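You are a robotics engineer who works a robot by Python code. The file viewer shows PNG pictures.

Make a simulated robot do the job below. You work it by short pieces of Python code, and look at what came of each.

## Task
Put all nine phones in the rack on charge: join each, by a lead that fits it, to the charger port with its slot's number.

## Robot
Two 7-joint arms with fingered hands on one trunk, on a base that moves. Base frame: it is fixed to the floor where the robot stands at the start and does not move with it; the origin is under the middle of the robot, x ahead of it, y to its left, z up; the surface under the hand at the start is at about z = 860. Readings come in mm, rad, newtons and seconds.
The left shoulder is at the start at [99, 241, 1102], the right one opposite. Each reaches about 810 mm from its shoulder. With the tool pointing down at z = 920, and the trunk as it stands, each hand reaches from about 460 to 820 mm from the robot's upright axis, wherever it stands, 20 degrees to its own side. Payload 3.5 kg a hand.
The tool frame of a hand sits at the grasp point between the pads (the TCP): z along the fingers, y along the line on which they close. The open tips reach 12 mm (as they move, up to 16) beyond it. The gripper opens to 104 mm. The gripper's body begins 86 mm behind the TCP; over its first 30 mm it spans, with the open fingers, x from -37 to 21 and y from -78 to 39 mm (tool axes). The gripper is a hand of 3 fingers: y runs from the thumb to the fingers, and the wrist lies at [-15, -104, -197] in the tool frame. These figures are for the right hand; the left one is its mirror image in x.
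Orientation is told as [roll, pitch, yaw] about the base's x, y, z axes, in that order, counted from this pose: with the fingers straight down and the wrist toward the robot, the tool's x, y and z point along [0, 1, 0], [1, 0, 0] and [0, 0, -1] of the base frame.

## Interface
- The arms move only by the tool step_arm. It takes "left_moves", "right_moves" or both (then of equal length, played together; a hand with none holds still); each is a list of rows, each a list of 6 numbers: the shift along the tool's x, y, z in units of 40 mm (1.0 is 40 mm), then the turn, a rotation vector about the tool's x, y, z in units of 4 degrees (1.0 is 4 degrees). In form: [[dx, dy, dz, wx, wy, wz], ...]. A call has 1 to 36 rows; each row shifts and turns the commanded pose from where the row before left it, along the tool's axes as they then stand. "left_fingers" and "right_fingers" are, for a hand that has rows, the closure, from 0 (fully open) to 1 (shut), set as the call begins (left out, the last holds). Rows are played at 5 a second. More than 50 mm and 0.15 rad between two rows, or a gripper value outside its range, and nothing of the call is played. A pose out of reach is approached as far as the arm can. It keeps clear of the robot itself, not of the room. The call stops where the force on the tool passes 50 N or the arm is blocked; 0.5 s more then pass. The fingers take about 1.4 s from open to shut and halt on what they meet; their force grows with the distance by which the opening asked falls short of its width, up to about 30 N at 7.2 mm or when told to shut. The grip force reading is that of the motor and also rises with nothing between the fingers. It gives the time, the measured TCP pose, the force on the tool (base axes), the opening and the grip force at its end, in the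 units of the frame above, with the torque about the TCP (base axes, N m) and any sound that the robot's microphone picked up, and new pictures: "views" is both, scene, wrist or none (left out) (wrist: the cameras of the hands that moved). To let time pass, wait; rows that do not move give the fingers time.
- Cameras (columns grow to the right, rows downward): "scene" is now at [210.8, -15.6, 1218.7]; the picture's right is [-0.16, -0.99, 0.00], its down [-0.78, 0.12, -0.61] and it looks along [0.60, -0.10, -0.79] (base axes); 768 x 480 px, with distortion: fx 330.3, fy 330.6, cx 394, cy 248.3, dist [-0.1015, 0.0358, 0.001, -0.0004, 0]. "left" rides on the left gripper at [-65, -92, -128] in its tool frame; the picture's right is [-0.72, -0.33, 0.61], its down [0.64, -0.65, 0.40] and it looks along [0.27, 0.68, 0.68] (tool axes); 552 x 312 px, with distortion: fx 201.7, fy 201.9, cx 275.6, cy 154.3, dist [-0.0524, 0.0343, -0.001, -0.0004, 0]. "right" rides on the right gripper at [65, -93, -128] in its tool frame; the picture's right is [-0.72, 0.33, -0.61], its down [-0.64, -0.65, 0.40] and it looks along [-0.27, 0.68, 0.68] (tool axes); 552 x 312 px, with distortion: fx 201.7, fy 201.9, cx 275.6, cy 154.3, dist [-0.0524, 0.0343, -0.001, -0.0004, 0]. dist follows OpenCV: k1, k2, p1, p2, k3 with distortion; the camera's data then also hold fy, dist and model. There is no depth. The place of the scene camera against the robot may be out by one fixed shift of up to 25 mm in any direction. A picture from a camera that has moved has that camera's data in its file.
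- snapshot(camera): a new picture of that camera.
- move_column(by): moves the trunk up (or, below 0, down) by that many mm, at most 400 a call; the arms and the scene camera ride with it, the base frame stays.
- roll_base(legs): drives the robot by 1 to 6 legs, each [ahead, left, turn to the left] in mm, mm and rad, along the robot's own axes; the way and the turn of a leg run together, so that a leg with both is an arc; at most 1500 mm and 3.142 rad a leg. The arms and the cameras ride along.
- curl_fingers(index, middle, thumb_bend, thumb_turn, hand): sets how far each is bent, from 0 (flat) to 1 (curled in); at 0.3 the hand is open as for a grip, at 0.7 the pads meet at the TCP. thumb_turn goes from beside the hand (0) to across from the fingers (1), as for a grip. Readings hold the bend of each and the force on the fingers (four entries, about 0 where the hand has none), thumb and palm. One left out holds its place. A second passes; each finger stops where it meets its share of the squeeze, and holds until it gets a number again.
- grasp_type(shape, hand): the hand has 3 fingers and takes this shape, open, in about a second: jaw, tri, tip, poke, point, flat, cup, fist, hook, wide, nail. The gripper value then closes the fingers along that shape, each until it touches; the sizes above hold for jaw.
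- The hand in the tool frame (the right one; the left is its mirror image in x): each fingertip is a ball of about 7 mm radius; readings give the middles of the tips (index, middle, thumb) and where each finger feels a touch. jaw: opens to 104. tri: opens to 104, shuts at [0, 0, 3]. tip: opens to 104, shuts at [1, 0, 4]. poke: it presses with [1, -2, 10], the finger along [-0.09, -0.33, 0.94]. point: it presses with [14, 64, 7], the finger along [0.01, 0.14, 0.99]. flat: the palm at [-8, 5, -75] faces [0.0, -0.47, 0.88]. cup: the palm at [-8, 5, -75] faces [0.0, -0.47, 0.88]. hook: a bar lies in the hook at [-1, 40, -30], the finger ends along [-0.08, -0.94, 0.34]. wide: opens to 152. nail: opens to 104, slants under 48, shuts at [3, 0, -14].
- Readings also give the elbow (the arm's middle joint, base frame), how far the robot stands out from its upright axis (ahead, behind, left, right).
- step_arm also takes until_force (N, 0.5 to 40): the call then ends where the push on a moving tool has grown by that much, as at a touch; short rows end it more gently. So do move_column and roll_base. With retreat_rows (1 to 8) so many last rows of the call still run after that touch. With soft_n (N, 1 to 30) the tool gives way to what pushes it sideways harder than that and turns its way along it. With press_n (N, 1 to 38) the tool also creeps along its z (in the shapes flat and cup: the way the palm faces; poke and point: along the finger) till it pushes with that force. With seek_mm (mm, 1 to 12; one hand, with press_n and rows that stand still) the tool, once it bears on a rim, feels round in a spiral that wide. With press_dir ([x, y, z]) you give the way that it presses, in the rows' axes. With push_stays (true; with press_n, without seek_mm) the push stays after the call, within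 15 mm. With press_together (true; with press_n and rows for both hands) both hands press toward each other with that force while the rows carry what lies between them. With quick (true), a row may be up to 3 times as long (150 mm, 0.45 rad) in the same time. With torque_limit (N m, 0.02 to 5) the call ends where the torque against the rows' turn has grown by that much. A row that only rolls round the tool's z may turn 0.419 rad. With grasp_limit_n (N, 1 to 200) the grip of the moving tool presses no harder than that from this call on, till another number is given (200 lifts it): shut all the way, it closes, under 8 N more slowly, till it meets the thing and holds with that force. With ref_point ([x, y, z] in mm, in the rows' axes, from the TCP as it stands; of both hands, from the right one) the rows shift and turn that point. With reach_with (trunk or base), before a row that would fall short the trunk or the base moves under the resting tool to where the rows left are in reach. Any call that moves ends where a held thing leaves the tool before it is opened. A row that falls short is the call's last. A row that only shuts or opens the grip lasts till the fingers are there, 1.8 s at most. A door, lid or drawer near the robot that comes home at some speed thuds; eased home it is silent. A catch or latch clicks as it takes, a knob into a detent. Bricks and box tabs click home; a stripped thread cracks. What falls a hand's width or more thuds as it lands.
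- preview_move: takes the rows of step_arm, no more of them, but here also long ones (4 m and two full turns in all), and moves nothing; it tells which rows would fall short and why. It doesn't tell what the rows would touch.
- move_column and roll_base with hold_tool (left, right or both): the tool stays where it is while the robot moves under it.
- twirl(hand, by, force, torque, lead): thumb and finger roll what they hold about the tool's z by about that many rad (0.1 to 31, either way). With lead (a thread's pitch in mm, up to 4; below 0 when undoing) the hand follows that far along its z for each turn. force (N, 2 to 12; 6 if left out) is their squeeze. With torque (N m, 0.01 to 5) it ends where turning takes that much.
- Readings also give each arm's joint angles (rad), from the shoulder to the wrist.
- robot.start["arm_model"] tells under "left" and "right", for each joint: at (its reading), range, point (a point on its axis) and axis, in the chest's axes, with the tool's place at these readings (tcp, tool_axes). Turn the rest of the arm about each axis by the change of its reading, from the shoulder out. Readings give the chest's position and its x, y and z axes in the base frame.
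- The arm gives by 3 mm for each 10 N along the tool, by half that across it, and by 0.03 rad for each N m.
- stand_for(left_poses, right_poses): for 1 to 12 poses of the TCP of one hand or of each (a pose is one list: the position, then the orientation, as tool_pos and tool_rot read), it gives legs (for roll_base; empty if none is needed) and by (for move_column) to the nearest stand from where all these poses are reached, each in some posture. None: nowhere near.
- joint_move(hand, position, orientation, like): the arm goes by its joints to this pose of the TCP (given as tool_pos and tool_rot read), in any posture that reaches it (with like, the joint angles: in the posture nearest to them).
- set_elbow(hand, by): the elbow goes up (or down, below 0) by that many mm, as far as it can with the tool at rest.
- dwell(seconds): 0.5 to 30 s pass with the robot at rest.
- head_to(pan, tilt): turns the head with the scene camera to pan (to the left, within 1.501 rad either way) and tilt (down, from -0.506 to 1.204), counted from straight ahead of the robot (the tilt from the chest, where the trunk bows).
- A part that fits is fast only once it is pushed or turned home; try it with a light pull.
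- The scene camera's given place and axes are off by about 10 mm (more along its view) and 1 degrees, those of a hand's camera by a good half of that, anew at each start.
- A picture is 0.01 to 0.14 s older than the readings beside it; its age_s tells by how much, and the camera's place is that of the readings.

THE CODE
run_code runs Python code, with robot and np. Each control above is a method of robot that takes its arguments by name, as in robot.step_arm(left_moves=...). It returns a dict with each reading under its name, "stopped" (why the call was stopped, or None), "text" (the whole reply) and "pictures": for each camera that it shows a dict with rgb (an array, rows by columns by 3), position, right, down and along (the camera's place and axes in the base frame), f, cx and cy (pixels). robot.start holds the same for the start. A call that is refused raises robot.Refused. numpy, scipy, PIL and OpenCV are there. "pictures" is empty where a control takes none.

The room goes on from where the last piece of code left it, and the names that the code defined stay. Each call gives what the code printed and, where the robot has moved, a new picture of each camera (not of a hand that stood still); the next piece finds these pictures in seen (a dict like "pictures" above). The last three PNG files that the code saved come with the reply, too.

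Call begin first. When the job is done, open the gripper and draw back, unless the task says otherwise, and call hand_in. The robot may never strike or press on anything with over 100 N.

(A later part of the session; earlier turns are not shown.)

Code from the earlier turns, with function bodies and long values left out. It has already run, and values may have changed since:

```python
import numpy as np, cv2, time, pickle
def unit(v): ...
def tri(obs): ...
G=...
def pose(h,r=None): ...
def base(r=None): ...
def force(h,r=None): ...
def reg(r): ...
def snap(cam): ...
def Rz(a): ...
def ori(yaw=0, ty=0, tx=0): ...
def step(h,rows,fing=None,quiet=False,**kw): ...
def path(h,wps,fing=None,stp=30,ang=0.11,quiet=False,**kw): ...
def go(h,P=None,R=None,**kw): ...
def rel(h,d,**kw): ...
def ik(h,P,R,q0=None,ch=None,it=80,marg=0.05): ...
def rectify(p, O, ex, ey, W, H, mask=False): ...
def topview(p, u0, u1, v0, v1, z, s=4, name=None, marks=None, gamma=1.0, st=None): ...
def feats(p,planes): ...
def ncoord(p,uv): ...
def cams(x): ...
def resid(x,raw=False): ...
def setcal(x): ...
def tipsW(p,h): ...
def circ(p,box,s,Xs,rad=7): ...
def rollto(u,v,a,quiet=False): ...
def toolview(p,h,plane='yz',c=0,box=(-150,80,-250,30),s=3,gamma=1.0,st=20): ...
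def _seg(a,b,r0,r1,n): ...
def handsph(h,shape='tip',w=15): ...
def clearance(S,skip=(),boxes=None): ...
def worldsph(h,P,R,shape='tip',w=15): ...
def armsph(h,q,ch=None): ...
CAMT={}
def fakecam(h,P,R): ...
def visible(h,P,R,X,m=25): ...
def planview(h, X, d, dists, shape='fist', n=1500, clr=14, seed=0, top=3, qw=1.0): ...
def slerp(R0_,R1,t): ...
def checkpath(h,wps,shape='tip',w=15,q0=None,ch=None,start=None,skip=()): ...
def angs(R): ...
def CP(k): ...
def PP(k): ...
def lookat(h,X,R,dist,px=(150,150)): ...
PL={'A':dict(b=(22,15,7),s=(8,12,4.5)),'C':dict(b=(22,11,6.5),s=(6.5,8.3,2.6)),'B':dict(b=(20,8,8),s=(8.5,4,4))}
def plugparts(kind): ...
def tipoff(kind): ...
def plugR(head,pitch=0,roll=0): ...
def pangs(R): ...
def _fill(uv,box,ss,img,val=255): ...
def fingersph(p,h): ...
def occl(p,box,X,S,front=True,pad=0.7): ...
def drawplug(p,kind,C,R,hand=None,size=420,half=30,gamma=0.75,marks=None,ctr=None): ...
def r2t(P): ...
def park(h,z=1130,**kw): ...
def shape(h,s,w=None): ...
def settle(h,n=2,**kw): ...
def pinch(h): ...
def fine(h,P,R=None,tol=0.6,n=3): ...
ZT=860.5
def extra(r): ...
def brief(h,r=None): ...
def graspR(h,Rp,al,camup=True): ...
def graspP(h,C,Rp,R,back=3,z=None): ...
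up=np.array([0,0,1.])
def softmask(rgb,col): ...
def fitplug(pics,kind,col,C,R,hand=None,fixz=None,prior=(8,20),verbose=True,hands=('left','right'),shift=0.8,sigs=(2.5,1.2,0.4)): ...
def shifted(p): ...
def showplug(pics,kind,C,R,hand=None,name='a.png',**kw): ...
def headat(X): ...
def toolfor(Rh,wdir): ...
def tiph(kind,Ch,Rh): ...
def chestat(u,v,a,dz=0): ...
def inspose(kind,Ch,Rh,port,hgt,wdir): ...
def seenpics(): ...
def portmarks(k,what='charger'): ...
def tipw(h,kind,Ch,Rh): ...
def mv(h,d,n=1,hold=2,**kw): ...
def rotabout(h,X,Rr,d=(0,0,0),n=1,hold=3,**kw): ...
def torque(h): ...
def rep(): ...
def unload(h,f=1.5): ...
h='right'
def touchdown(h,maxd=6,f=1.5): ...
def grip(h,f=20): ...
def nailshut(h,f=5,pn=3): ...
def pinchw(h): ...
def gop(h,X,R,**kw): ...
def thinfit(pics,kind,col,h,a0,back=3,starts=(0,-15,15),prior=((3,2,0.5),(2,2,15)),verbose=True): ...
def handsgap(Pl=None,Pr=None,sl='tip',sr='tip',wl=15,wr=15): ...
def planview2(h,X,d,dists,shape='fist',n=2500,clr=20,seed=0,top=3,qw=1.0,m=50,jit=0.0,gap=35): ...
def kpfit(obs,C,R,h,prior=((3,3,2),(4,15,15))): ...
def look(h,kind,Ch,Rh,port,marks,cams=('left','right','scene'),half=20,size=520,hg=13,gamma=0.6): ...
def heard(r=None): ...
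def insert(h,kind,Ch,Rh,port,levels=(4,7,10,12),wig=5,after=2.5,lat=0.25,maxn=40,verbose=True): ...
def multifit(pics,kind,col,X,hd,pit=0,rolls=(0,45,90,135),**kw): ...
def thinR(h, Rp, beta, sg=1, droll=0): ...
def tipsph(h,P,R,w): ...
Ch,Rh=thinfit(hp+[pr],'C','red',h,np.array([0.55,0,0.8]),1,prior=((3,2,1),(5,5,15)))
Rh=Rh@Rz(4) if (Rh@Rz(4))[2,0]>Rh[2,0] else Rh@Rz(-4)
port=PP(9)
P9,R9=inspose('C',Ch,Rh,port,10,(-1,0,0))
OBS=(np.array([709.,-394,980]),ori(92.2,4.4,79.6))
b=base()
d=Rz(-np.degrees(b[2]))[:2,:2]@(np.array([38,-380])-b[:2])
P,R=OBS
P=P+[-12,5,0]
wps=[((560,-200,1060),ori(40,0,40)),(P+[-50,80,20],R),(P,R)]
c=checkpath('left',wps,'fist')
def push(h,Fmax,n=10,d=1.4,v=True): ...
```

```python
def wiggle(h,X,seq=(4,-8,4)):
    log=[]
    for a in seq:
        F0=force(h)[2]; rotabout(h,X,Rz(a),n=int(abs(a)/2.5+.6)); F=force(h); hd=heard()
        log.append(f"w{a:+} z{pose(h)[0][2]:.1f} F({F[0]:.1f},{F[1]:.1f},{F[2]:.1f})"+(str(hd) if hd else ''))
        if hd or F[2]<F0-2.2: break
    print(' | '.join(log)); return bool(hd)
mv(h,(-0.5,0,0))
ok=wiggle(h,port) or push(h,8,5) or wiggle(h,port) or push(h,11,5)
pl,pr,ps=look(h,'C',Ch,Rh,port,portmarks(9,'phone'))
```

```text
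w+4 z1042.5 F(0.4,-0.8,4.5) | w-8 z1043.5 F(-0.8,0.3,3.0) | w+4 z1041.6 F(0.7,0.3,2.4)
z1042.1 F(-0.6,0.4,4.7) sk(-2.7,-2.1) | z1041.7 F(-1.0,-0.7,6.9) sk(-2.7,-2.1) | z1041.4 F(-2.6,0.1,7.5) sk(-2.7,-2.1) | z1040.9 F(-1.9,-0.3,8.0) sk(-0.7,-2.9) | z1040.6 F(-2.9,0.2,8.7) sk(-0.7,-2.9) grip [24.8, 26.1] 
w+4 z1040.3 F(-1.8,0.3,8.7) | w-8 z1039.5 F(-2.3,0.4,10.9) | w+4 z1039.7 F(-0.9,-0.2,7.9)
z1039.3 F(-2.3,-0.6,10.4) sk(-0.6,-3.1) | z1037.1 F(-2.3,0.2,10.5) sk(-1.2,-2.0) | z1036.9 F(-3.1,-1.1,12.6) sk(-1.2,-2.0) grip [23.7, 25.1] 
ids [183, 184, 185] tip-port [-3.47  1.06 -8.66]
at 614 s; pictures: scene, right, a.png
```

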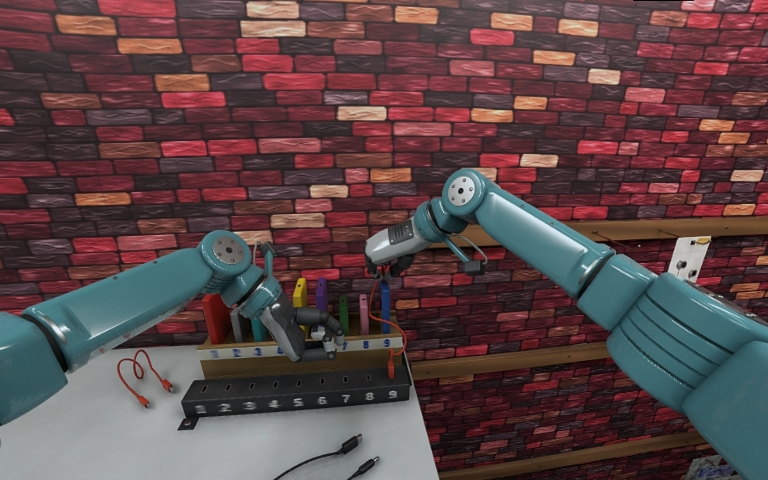

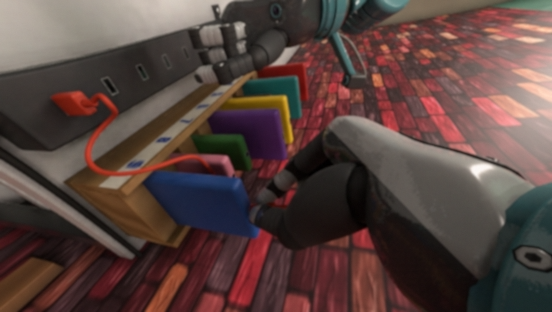

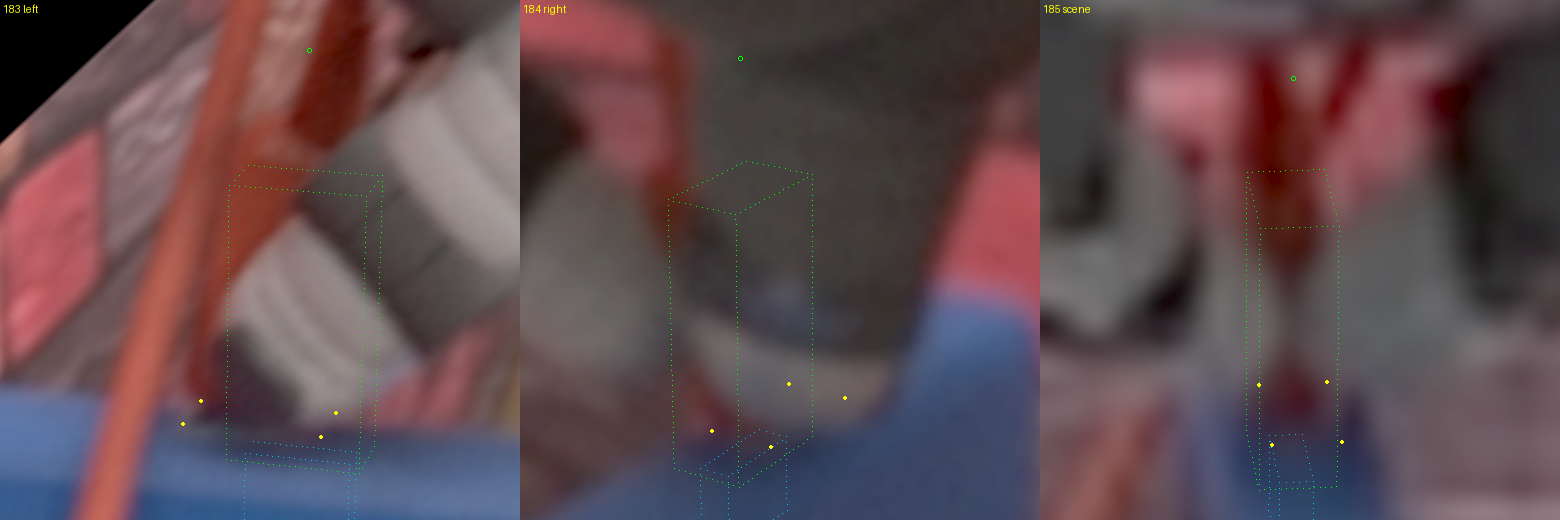

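```python
ok=False
for i in range(3):
    mv(h,(1.3,0,0),hold=3); print(brief(h))
    if heard(): ok=True; break
ok=ok or push(h,12,3)
pl,pr,ps=look(h,'C',Ch,Rh,port,portmarks(9,'phone'))
```

```text
t615 r P[ 799.2 -446.4 1037.3] F[-2.8 -0.6 12.5] w2.8 ff(24.0, 0.1, 25.1) | heard: snap
ids [186, 187, 188] tip-port [-1.95  0.49 -8.26]
at 615 s; pictures: scene, a.png
```

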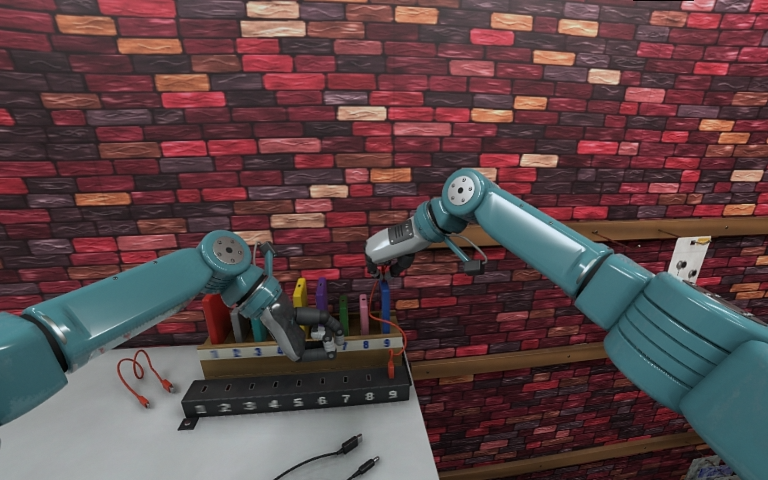

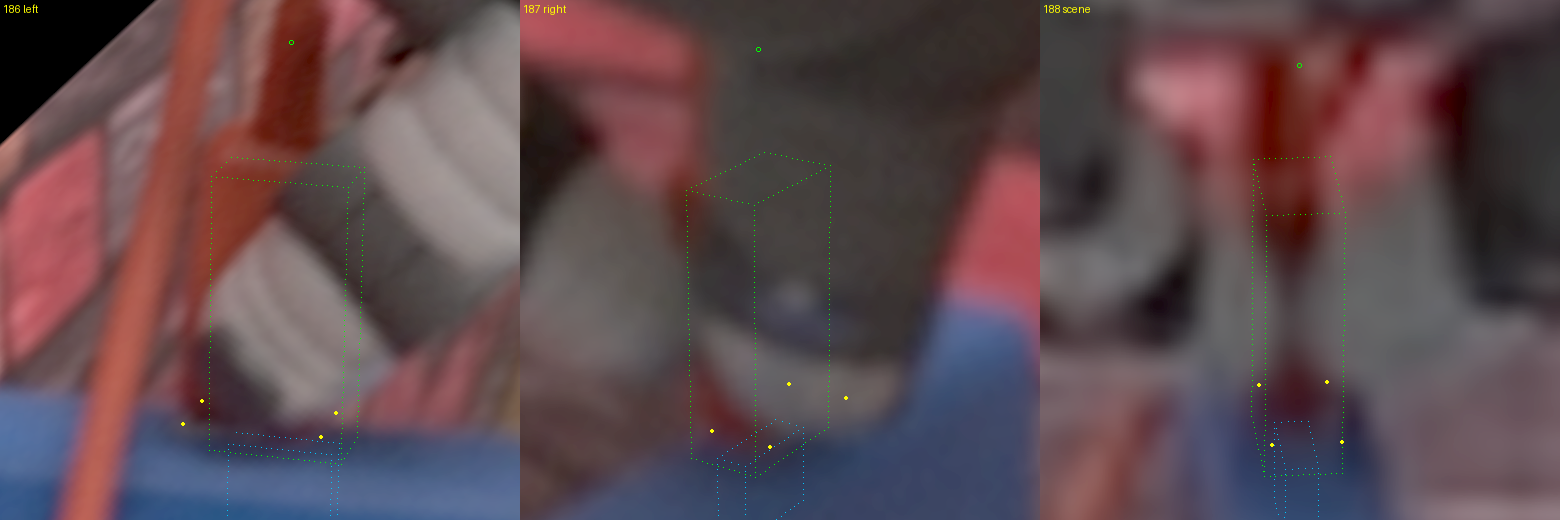

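```python
mv(h,(1.3,0,0),hold=3); print(brief(h))
def unload(h,f=2.5):
    for i in range(6):
        F=force(h)[2]
        if F<f: break
        mv(h,[0,0,min(4,0.45*F)],hold=3)
    print('unloaded',force(h))
def release(h,w=18,back=30,up_=6):
    unload(h); step(h,[[0]*6]*2,fing=1-w/103.,quiet=True)
    P,R=pose(h); return go(h,P-R[:,2]*back+[0,0,up_],stp=6,until_force=3.5)
release(h)
rel(h,(-50,-10,30),stp=12,until_force=4)
G.shift={}; ps_=[snap(c) for c in ('left','right','scene')]
showplug(ps_,'C',port+[0,0,11],plugR(0,90,90),half=28,size=480,gamma=0.6)
```

```text
t616 r P[ 799.9 -446.8 1036.3] F[-2.5 -0.9 12.6] w2.8 ff(24.0, 0.0, 25.2)
unloaded [-1.26  0.06  1.8 ]
t622 r P[ 784.2 -449.5 1067.8] F[-0.7  0.   0.2] w15.3 ff(0.0, 0.1, 0.1) err 0.9 mm 0.0 deg
t625 r P[ 733.5 -461.1 1097.7] F[ 0.1 -0.3 -0.8] w15.3 ff(0.1, 0.0, 0.1) err 1.7 mm 0.0 deg
at 625 s; pictures: scene, right, a.png
```

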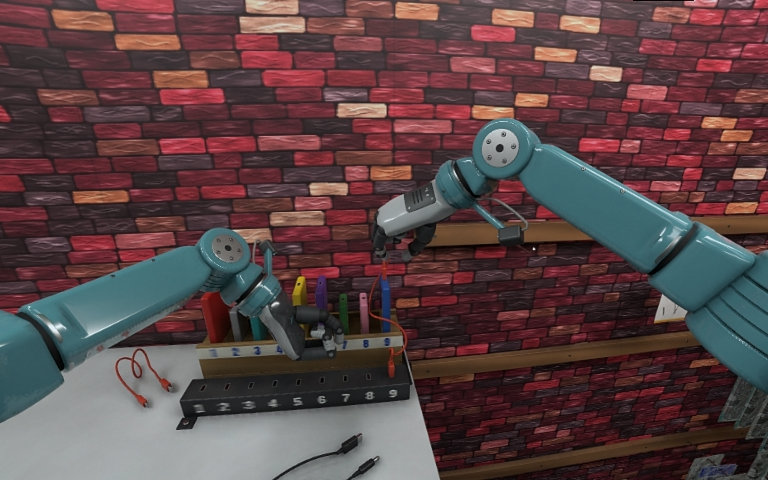

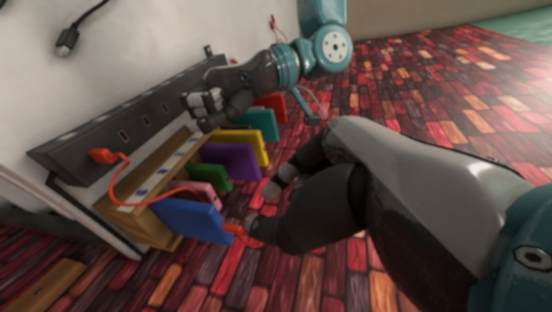

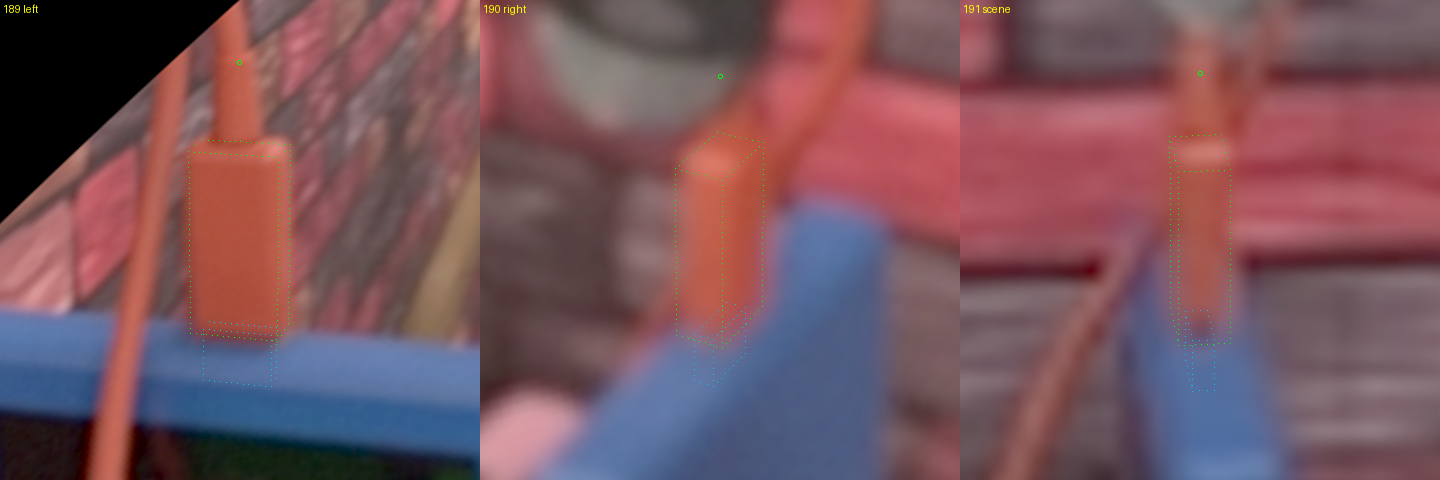

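```python
P,R=pose('left'); path('left',[(P+[-60,90,20],R),((520,-150,1080),ori(20,0,30))],quiet=True)
go('right',(600,-540,1120),ori(50,-10),quiet=True); park('right')
h='left'; shape(h,'tip',17)
X=np.array([597,-381,868.]); vs=[]
for R,px in [(ori(10,0,0),(150,150)),(ori(35,-40,0),(190,130))]:
    P=lookat(h,X,R,200,px); P[2]=max(P[2],925); c=checkpath(h,[(P+[0,0,40],R),(P,R)]); print(P,c['hand'],c['err'])
    if c['hand'][0]>12 and c['err']<3: path(h,[(P+[0,0,40],R),(P,R)],quiet=True); settle(h); vs.append(snap(h))
headat(X); ps=snap('scene')
CA,RA=multifit(vs+[ps],'A','black',X,-55,0,rolls=(60,90,120),fixz=ZT)
showplug(vs+[ps],'A',CA,RA,half=30,size=450)
```

```text
[ 592.17 -285.6   925.  ] (64.5, 'table', 28) 0.0
[ 535.46 -326.37  925.  ] (64.5, 'table', 28) 0.0
fit A [ 595.  -377.   869.5] angs [-59.   -1.9  92.9] cost 107.9 sh [ 0.  -0.2 -0.5  0.2 -0.5 -0.3]
fit A [ 595.3 -377.   869.4] angs [-58.7  -1.2  92.8] cost 104.0 sh [ 0.2  0.1 -0.5  0.4 -0.4 -0.2]
fit A [ 595. -377.  869.] angs [-59.5  -2.1  93. ] cost 100.2 sh [-0.2 -0.2 -0.4 -0.1 -0.3 -0.7]
at 643 s; pictures: scene, right, left, a.png
```

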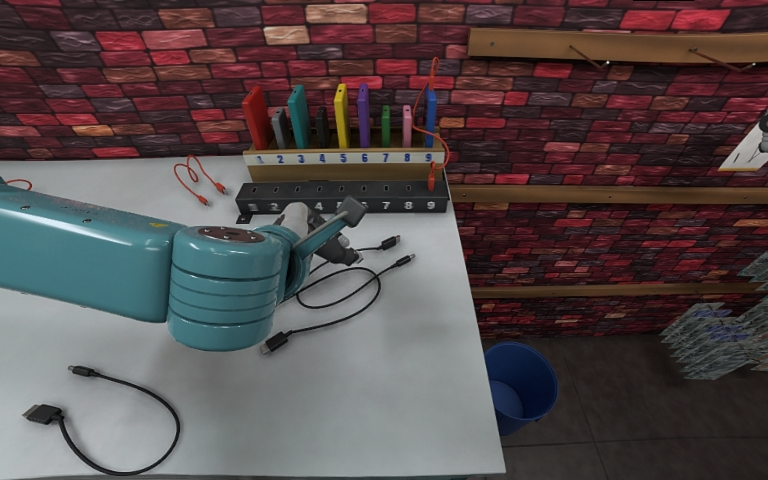

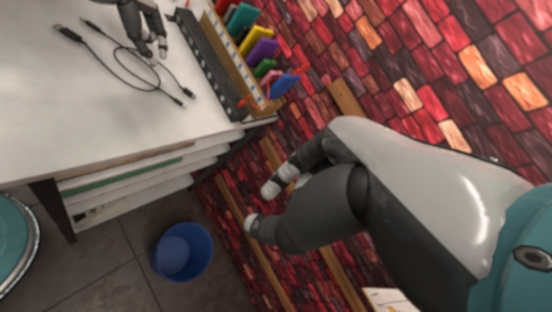

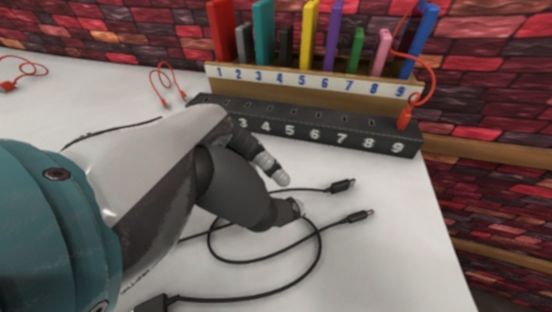

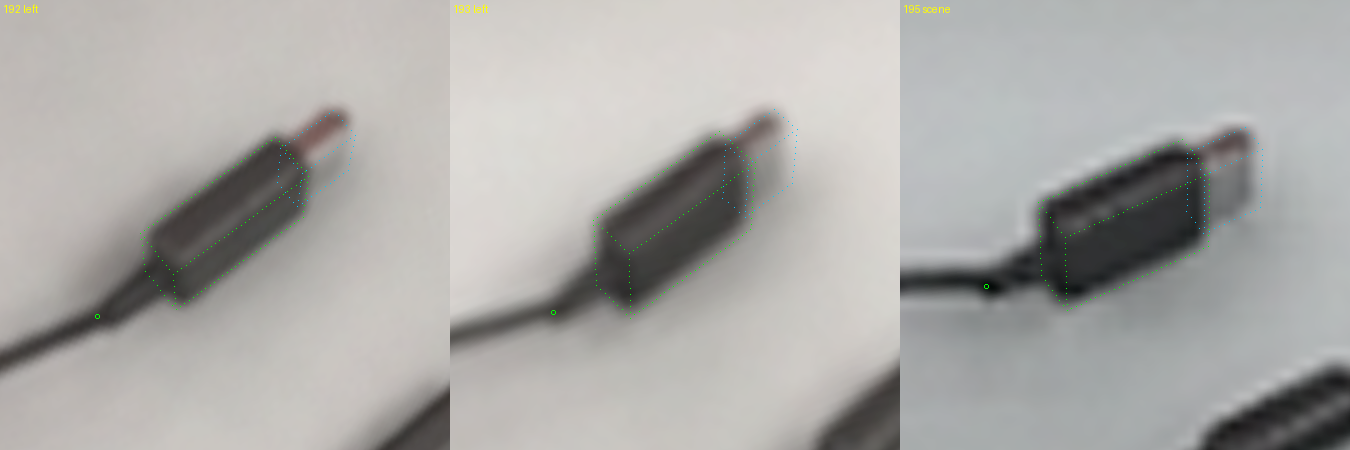

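```python
R=graspR(h,RA,55); P=graspP(h,CA,RA,R,3,871.5)
wps=[(P+up*30,R),(P,R)]; c=checkpath(h,wps,w=17); print(c); assert c['err']<3 and c['arm'][0]>15
path(h,wps[:1],quiet=True); r=go(h,P,R,stp=6,until_force=3); touchdown(h,3,1.5); pl0=snap(h); ps0=snap('scene')
C2,R2=fitplug([pl0,ps0],'A','black',CA,RA,fixz=ZT,prior=(3,4)); print('pinch in plug frame',R2.T@(pinchw(h)-C2),RA.T@(pinchw(h)-CA))
showplug([pl0,ps0],'A',C2,R2,half=30,size=450,marks=[pinchw(h)])
```

```text
{'hand': (12.4, 'table', 28), 'arm': (72.1, 'table', 13), 'err': np.float64(0.0), 'jump': np.float64(0.09), 'q': array([ 1.59,  0.51, -1.81,  2.07,  0.11, -1.22,  2.8 ])}
t646 l P[ 593.  -370.7  874. ] F[-0.4 -0.5 -0.2] w15.0 ff(0.0, 0.0, 0.1) err 1.7 mm 0.5 deg
down t648 l P[ 591.7 -370.9  871. ] F[ 0.6 -0.4 -0.2] w18.7 ff(0.0, 0.0, 0.0) None
fit A [ 595.2 -375.2  869.7] angs [-64.9   4.7  87. ] cost 223.9 sh [-0.1 -0.5  0.4 -0.6]
pinch in plug frame [-2.8  -1.4   1.82] [-4.51 -0.18  0.5 ]
at 649 s; pictures: scene, left, a.png
```

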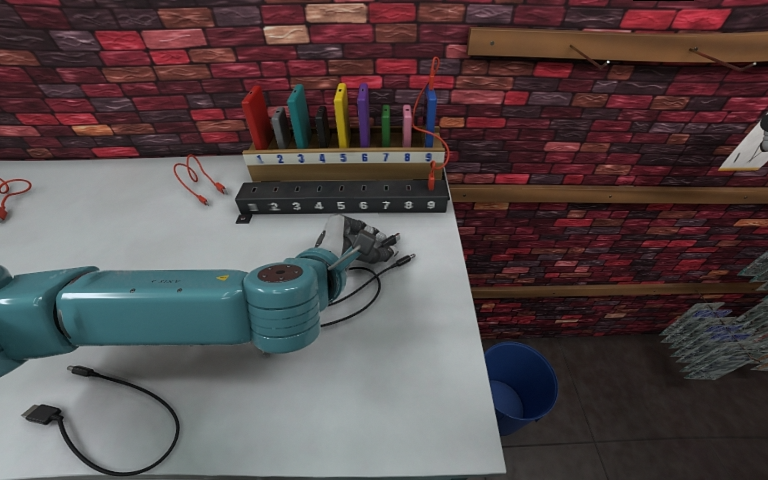

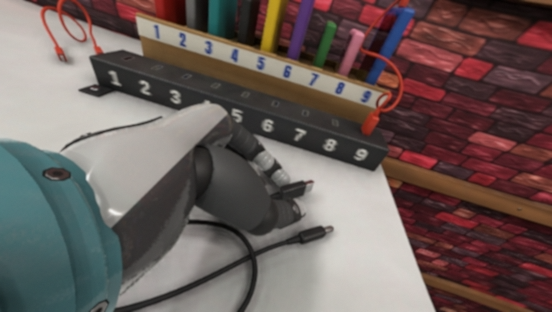

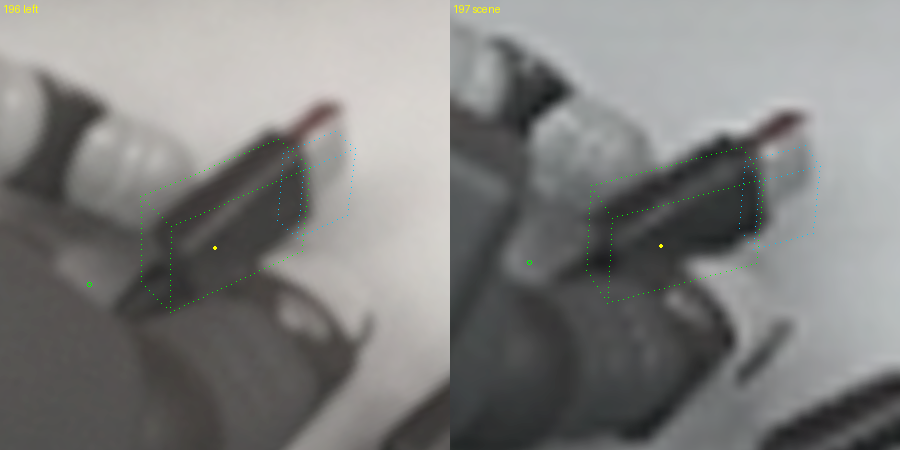

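```python
P0,R0_=pose(h); CAh,RAh=R0_.T@(CA-P0),R0_.T@RA
step(h,[[0]*6]*3,fing=1.0,grasp_limit_n=5); print(G.r['left_fingertips'],G.r.get('left_touch'))
mv(h,(0,0,12),n=3); step(h,[[0]*6]*3,fing=1.0,grasp_limit_n=20); print(G.r['left_fingertips'],G.r.get('left_touch'))
wps=[((570,-350,1000),ori(10,-45)),((540,-330,1100),ori(-20,-30))]
print(checkpath(h,wps)); path(h,wps,stp=12,ang=0.08)
headat((520,-340,950))
```

```text
t650 l P[ 591.6 -371.   871.3] F[-0.7 -0.8  0.2] w1.8 ff(5.3, 0.0, 5.9)
[[-1.2, 5.9, 4.0], [8.5, -3.5, -54.0], [-0.7, -11.5, 3.2]] [[-1.3, 2.4, 4.4], None, [0.7, -6.8, 4.5]]
t652 l P[ 591.6 -372.   883.8] F[-0.  -0.2  0.3] w0.1 ff(19.6, 0.0, 19.5)
[[-1.2, 5.9, 4.0], [8.3, -2.8, -58.3], [1.5, -10.8, 3.6]] [[-1.0, 2.2, 3.8], None, [-0.4, -5.7, 3.1]]
{'hand': (46.0, 'table', 28), 'arm': (109.3, 'table', 13), 'err': np.float64(0.1), 'jump': np.float64(0.22), 'q': array([ 2.13,  0.73, -1.46,  1.87,  1.73, -1.03,  1.02])}
t657 l P[ 541.9 -330.  1099. ] F[0.4 0.6 0.4] w0.0 ff(19.0, 0.1, 19.1) err 2.1 mm 0.5 deg
at 659 s; pictures: scene, left
```

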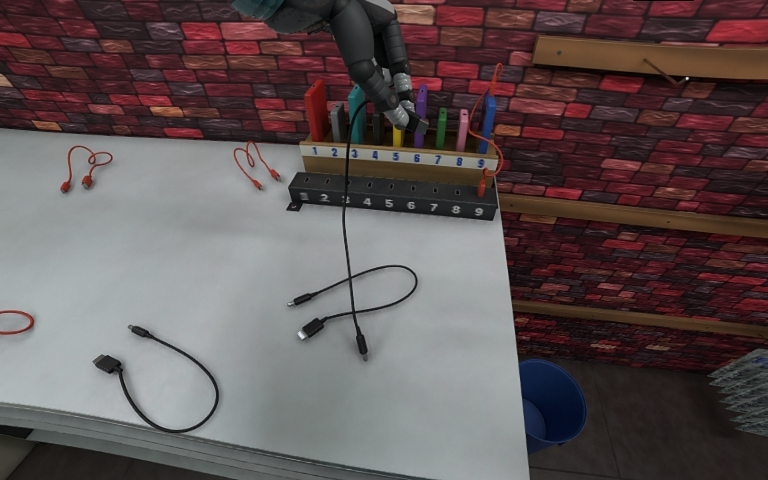

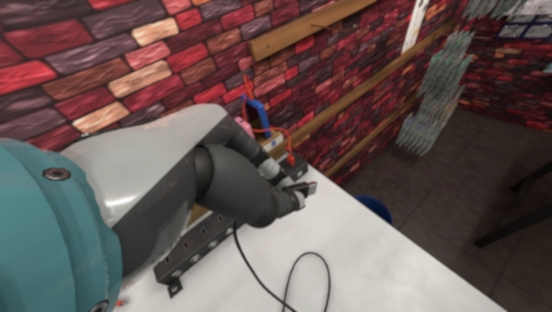

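```python
hp=[]
for X,R in [((410,-380,1070),ori(-85,-25)),((410,-380,1070),ori(-10,-20))]:
    c=checkpath(h,[(np.array(X),R)]); print(c['err'],c['q'])
    gop(h,X,R,stp=15,ang=0.09,quiet=True); headat(X); hp.append(snap('scene'))
pl=snap(h); print(G.r.get('left_touch'))
CAh,RAh=thinfit(hp+[pl],'A','black',h,RAh[:,0],4,prior=((3,2,1),(4,4,15))); showplug(hp+[pl],'A',CAh,RAh,h,half=28,size=480)
```

```text
0.0 [ 1.89  0.45 -1.24  1.75  2.2  -1.31 -0.  ]
0.1 [ 2.42  0.53 -1.52  2.33  1.52 -1.21  1.85]
[[-0.4, 2.0, 4.5], None, [-1.6, -5.8, 2.5]]
held A C [-6.7 -3.4  6.4] a [-0.507, -0.049, 0.861] n [-0.16, 0.986, -0.038] beta 31 pinch at [-6.   3.7  0.2] cost 488.2
at 673 s; pictures: scene, left, a.png
```

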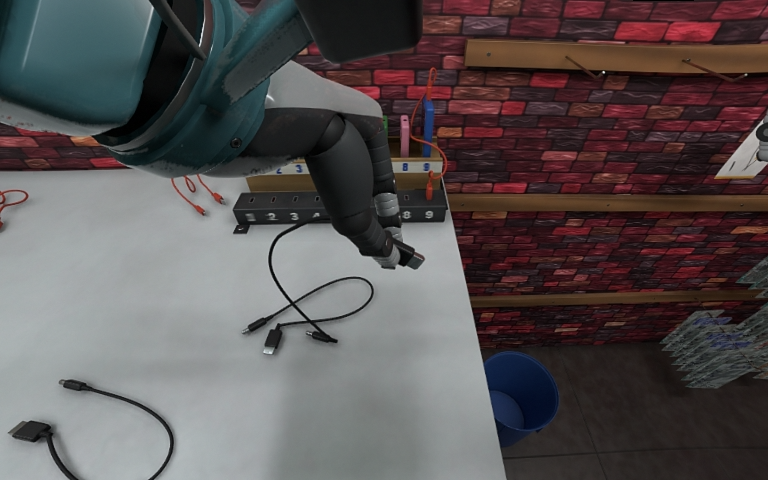

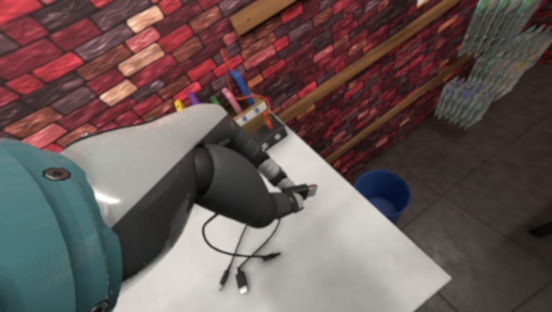

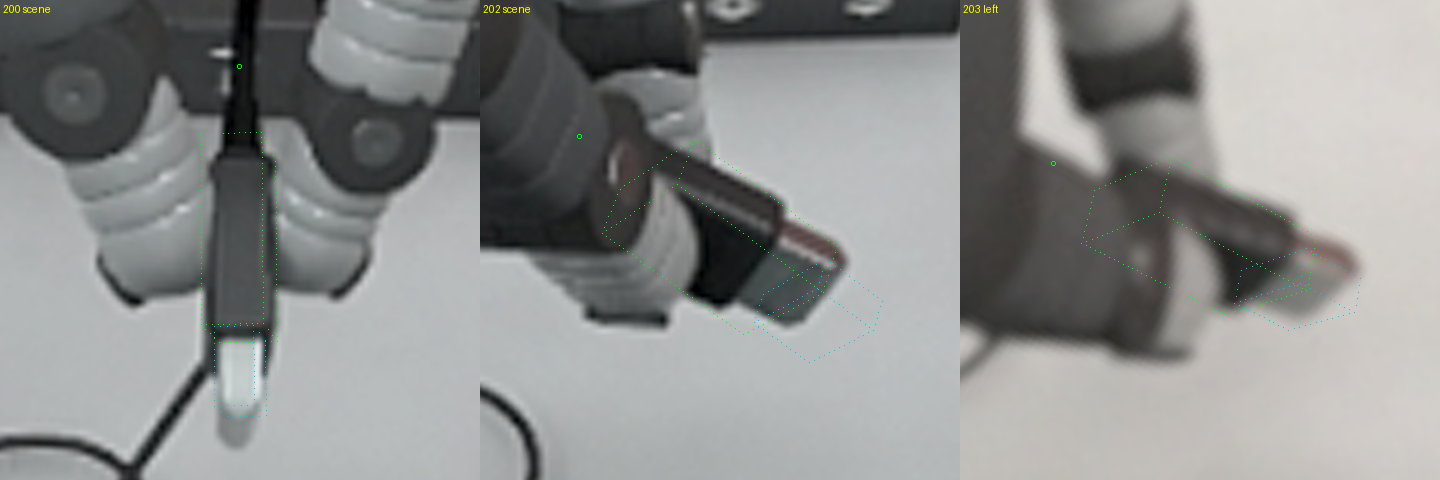

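```python
a,b,c=hp[0],hp[1],pl
n=np.array([0,1,0.]); a0=unit([-0.6,0,0.8]); RAh=np.c_[a0,np.cross(n,a0),n]; CAh=np.array([-2,-2,6.])
CAh,RAh=kpfit([(a,(208,330),(11,-7.5,-3.5)),(a,(271,330),(11,-7.5,3.5)),(a,(215,155),(-11,-7.5,-3.5)),(a,(270,157),(-11,-7.5,3.5)),(a,(240,408),(19.5,-6,0)),(a,(234,447),(19.5,6,0)),
 (b,(775-480,228),(11,-7.5,-3.5)),(b,(783-480,203),(11,-7.5,3.5)),(b,(722-480,308),(11,7.5,-3.5)),(b,(845-480,262),(19.5,-6,0)),(b,(792-480,325),(19.5,6,-1)),
 (c,(1297-960,215),(11,-7.5,3.5)),(c,(1232-960,312),(11,7.5,-3.5)),(c,(1358-960,265),(19.5,-6,0)),(c,(1305-960,320),(19.5,6,-1))],CAh,RAh,h,prior=((5,5,3),(8,8,15)))
print(RAh[:,2],np.degrees(np.arccos(RAh[2,0])))
showplug(hp+[pl],'A',CAh,RAh,h,half=28,size=400)
wps=[((480,-350,1200),ori(-40,-35)),((490,-340,1300),ori(-50,-45))]
c=checkpath(h,wps); print(c); assert c['err']<3
path(h,wps,stp=15); robot.dwell(seconds=2); headat((520,-300,1000))
```

```text
kp change [ 2.1 -0.4 -0.3 -1.2  4.6 -7.7] rms 0.34 C [-3.6 -2.3  7.4] a [-0.7, -0.079, 0.71]
[-0.04  1.    0.07] 44.76713859140566
{'hand': (232.5, 'table', 28), 'arm': (225.9, 'table', 1), 'err': np.float64(0.1), 'jump': np.float64(0.21), 'q': array([ 2.25,  0.4 , -1.11,  1.08,  2.36, -1.54,  0.46])}
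t676 l P[ 489.4 -338.4 1300.4] F[ 0.1 -0.1  0.4] w0.0 ff(19.4, 0.0, 19.3) err 1.8 mm 0.4 deg
at 681 s; pictures: scene, left, a.png
```

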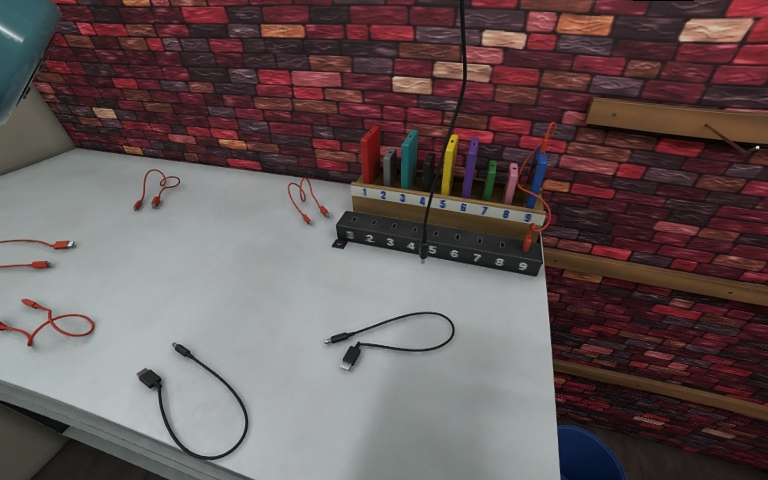

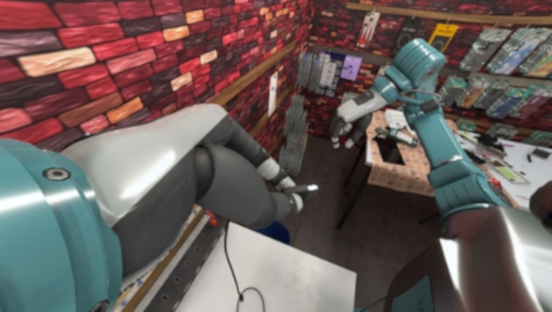

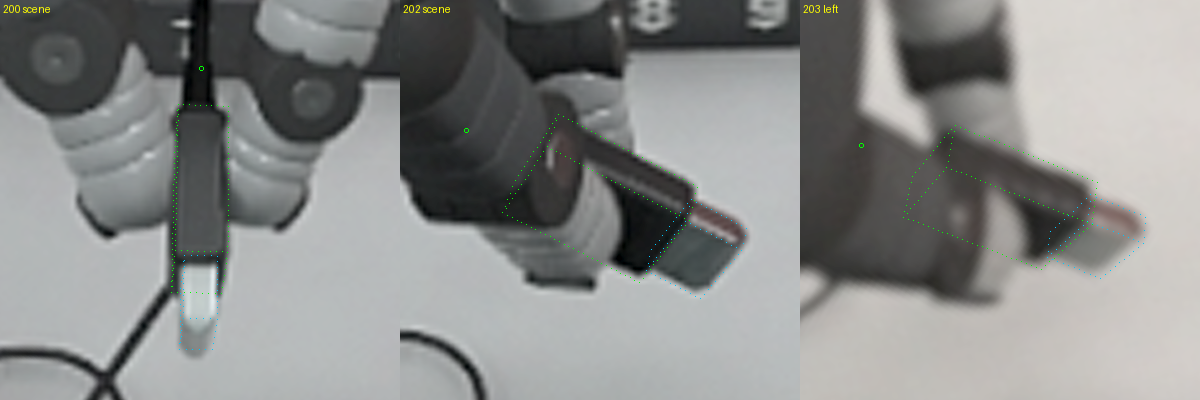

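```python
L=seenpics(); X,e=tri([(L['scene'],(423,251)),(L['left'],(241,298))]); print(X,e)
h='right'; shape(h,'tip',24)
Rp=plugR(0,90,0)
vs=[]
for R,d in [(ori(70,-5),(-45,-10,-5)),(ori(20,-5),(-25,-55,0))]:
    P=X+d; c=checkpath(h,[(P+[-40,-40,0],R),(P,R)] if not vs else [(P,R)]); print(c,handsgap(Pr=(P,R)))
    path(h,[(P+[-40,-40,0],R),(P,R)] if not vs else [(P,R)],quiet=True); settle(h,3); vs.append(snap(h))
ps=snap('scene'); G.shift={}
showplug(vs+[ps],'B',X,Rp,half=35,size=480)
```

```text
[ 528.92 -303.68  998.85] [array([-0.,  0.]), array([ 0., -0.])]
{'hand': (133.1, 'table', 28), 'arm': (243.8, 'pegs', 6), 'err': np.float64(0.0), 'jump': np.float64(0.08), 'q': array([ 1.95,  0.36, -1.45,  1.93,  1.43, -1.12,  0.44])} 87.4
{'hand': (132.9, 'table', 28), 'arm': (244.1, 'pegs', 6), 'err': np.float64(0.0), 'jump': np.float64(0.18), 'q': array([ 2.1 ,  0.3 , -1.53,  2.01,  1.24, -1.54,  1.39])} 98.9
at 692 s; pictures: scene, right, a.png
```

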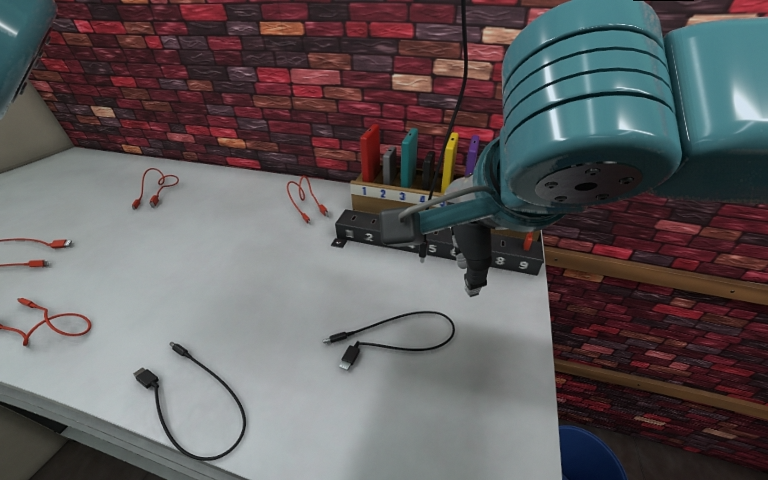

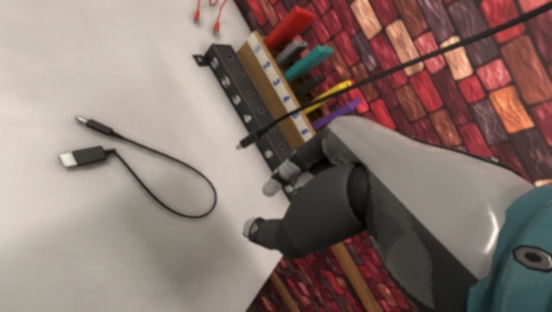

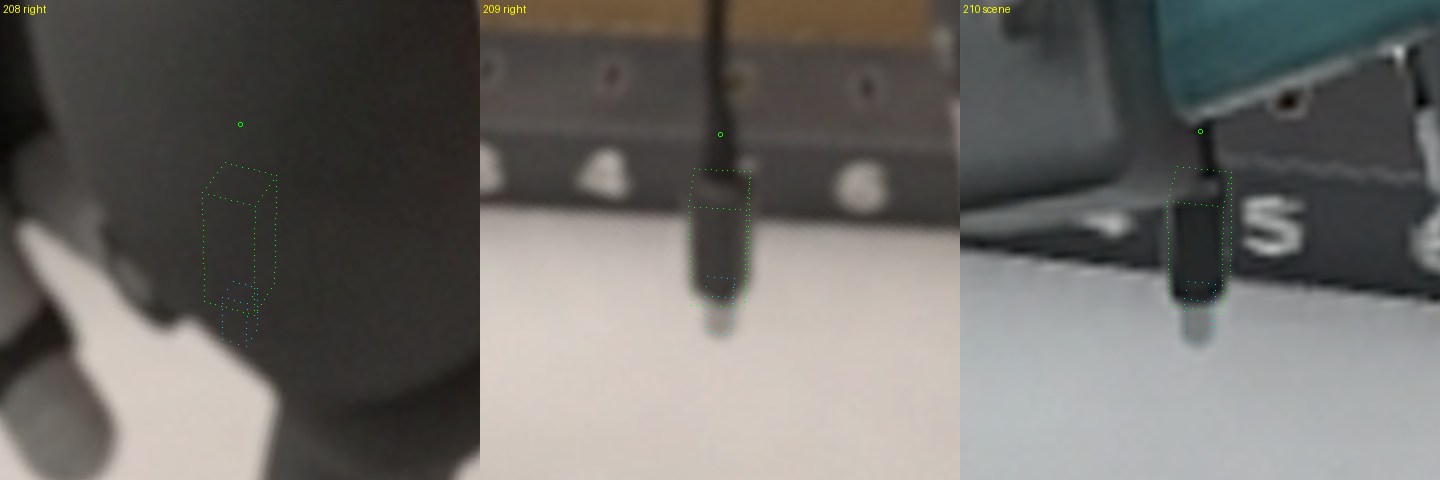

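```python
def camat(h,X,d,R):
    return np.array(X,float)+np.array(d,float)-R@CAMT[h][0]
def cableclear(h,P,R,X,w=24):
    S=worldsph(h,P,R,'tip',w); S=S[S[:,2]+S[:,3]>X[2]-20]; return round(float((np.linalg.norm(S[:,:2]-X[:2],axis=1)-S[:,3]).min()),1)
vs=[]
for d,R in [((-55,-15,115),ori(5,0,10)),((-40,-45,115),ori(20,0,5)),((-5,-58,115),ori(-5,0,-25))]:
    P=camat(h,X,d,R); c=checkpath(h,[(P,R)]); cc=cableclear(h,P,R,X); print(P,c['err'],c['hand'],cc,visible(h,P,R,X))
    if cc>10 and c['err']<3 and c['hand'][0]>15: go(h,P,R,quiet=True); settle(h,3); vs.append(snap(h))
CB,RB=multifit(vs,'B','black',X,0,90,rolls=(0,22,45,67),prior=(5,(20,6,6)))
showplug(vs,'B',CB,RB,half=20,size=480); print(RB)
```

```text
[ 539.95 -378.09  966.08] 0.0 (101.6, 'table', 28) 47.9 True
[ 579.96 -384.65  971.92] 0.0 (103.8, 'charger', 28) 49.2 True
[ 652.15 -438.08 1027.56] 0.0 (89.3, 'phones', 28) 33.7 False
fit B [ 531.5 -303.3 1000.1] angs [-144.7   83.1 -175.3] cost 105.8 sh [ 0.3  0.6 -0.8 -0.6]
fit B [ 531.9 -302.8  999. ] angs [-145.7   83.8  -87.8] cost 109.4 sh [ 0.5  0.9 -0.8 -0.4]
fit B [ 531.4 -303.2  999.3] angs [-145.7   84.4  -87.7] cost 103.8 sh [ 0.5  0.6 -0.5 -0.6]
fit B [ 531.5 -303.2  999.4] angs [-145.5   84.3  -87.3] cost 107.9 sh [ 0.4  0.6 -0.6 -0.6]
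[[-0.08  0.84  0.53]
 [-0.05  0.53 -0.85]
 [-1.   -0.1   0.  ]]
at 703 s; pictures: scene, right, a.png
```

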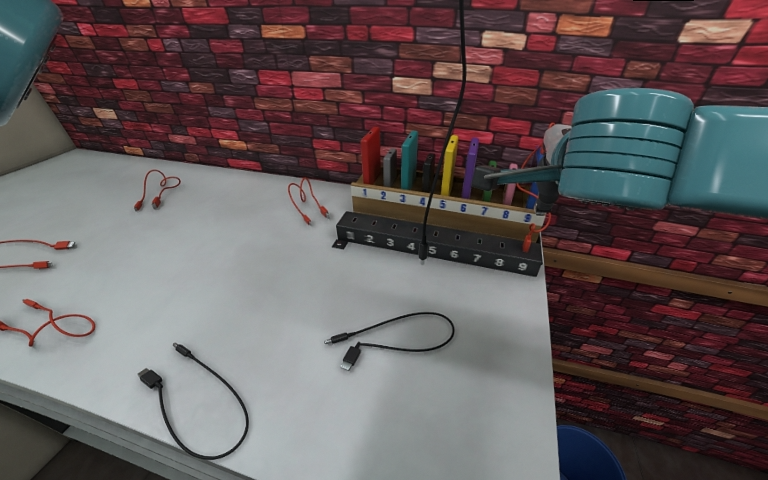

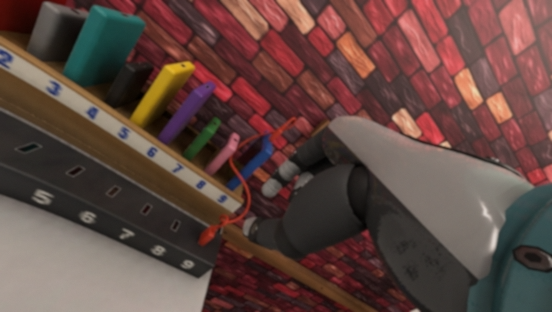

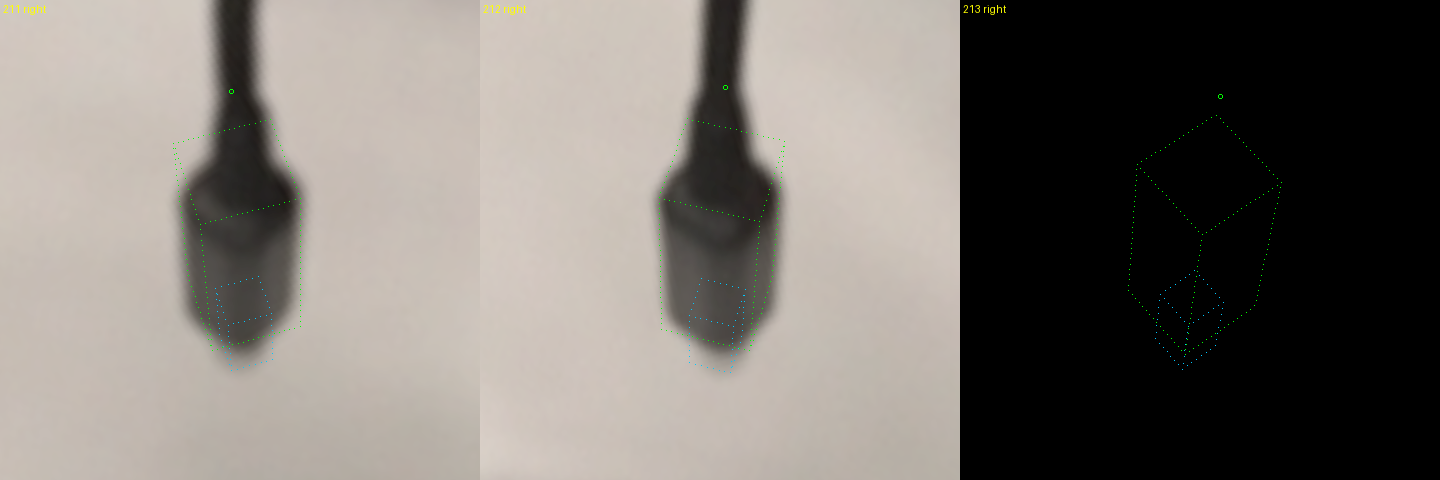

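```python
PL['B']['b']=(20,8.5,8.5)
go(h,(540,-420,990),ori(30,-10),quiet=True); shape(h,'tri',28); print(G.r['right_fingertips'])
def tripinch(h): t=np.array(G.r[h+'_fingertips']); return np.array([t[:2,0].mean(),0,t[:,2].mean()])
Xb=np.array([530.8,-303.3,999.3])
R=ori(55,-24); T=Xb+[0,0,3]; P=T-R@tripinch(h); ex=unit(R[:,0]*[1,1,0])
wps=[((460,-340,1000),R),(P+ex*45,R)]; print(checkpath(h,wps),handsgap(Pr=(P,R)))
path(h,wps,quiet=True); settle(h,4); a=snap(h); b=snap('scene')
go(h,P,R,stp=6); settle(h,4); pr=snap(h); ps=snap('scene'); G.shift={}
showplug([a,b,pr,ps],'B',Xb,plugR(0,90,0),half=30,size=400,marks=[pose(h)[0]+pose(h)[1]@tripinch(h)])
```

```text
[[7.4, 19.1, 3.4], [-8.5, 21.0, 4.6], [-0.5, -18.1, 1.9]]
{'hand': (130.7, 'table', 28), 'arm': (252.4, 'table', 1), 'err': np.float64(0.0), 'jump': np.float64(0.1), 'q': array([ 2.12,  0.06, -1.58,  1.88,  1.14, -1.38,  0.86])} 85.0
t714 r P[ 531.4 -302.9 1007.2] F[ 0.   0.  -0.2] w28.3 ff(0.0, 0.0, 0.0) err 3.1 mm 0.2 deg
at 717 s; pictures: scene, right, a.png
```

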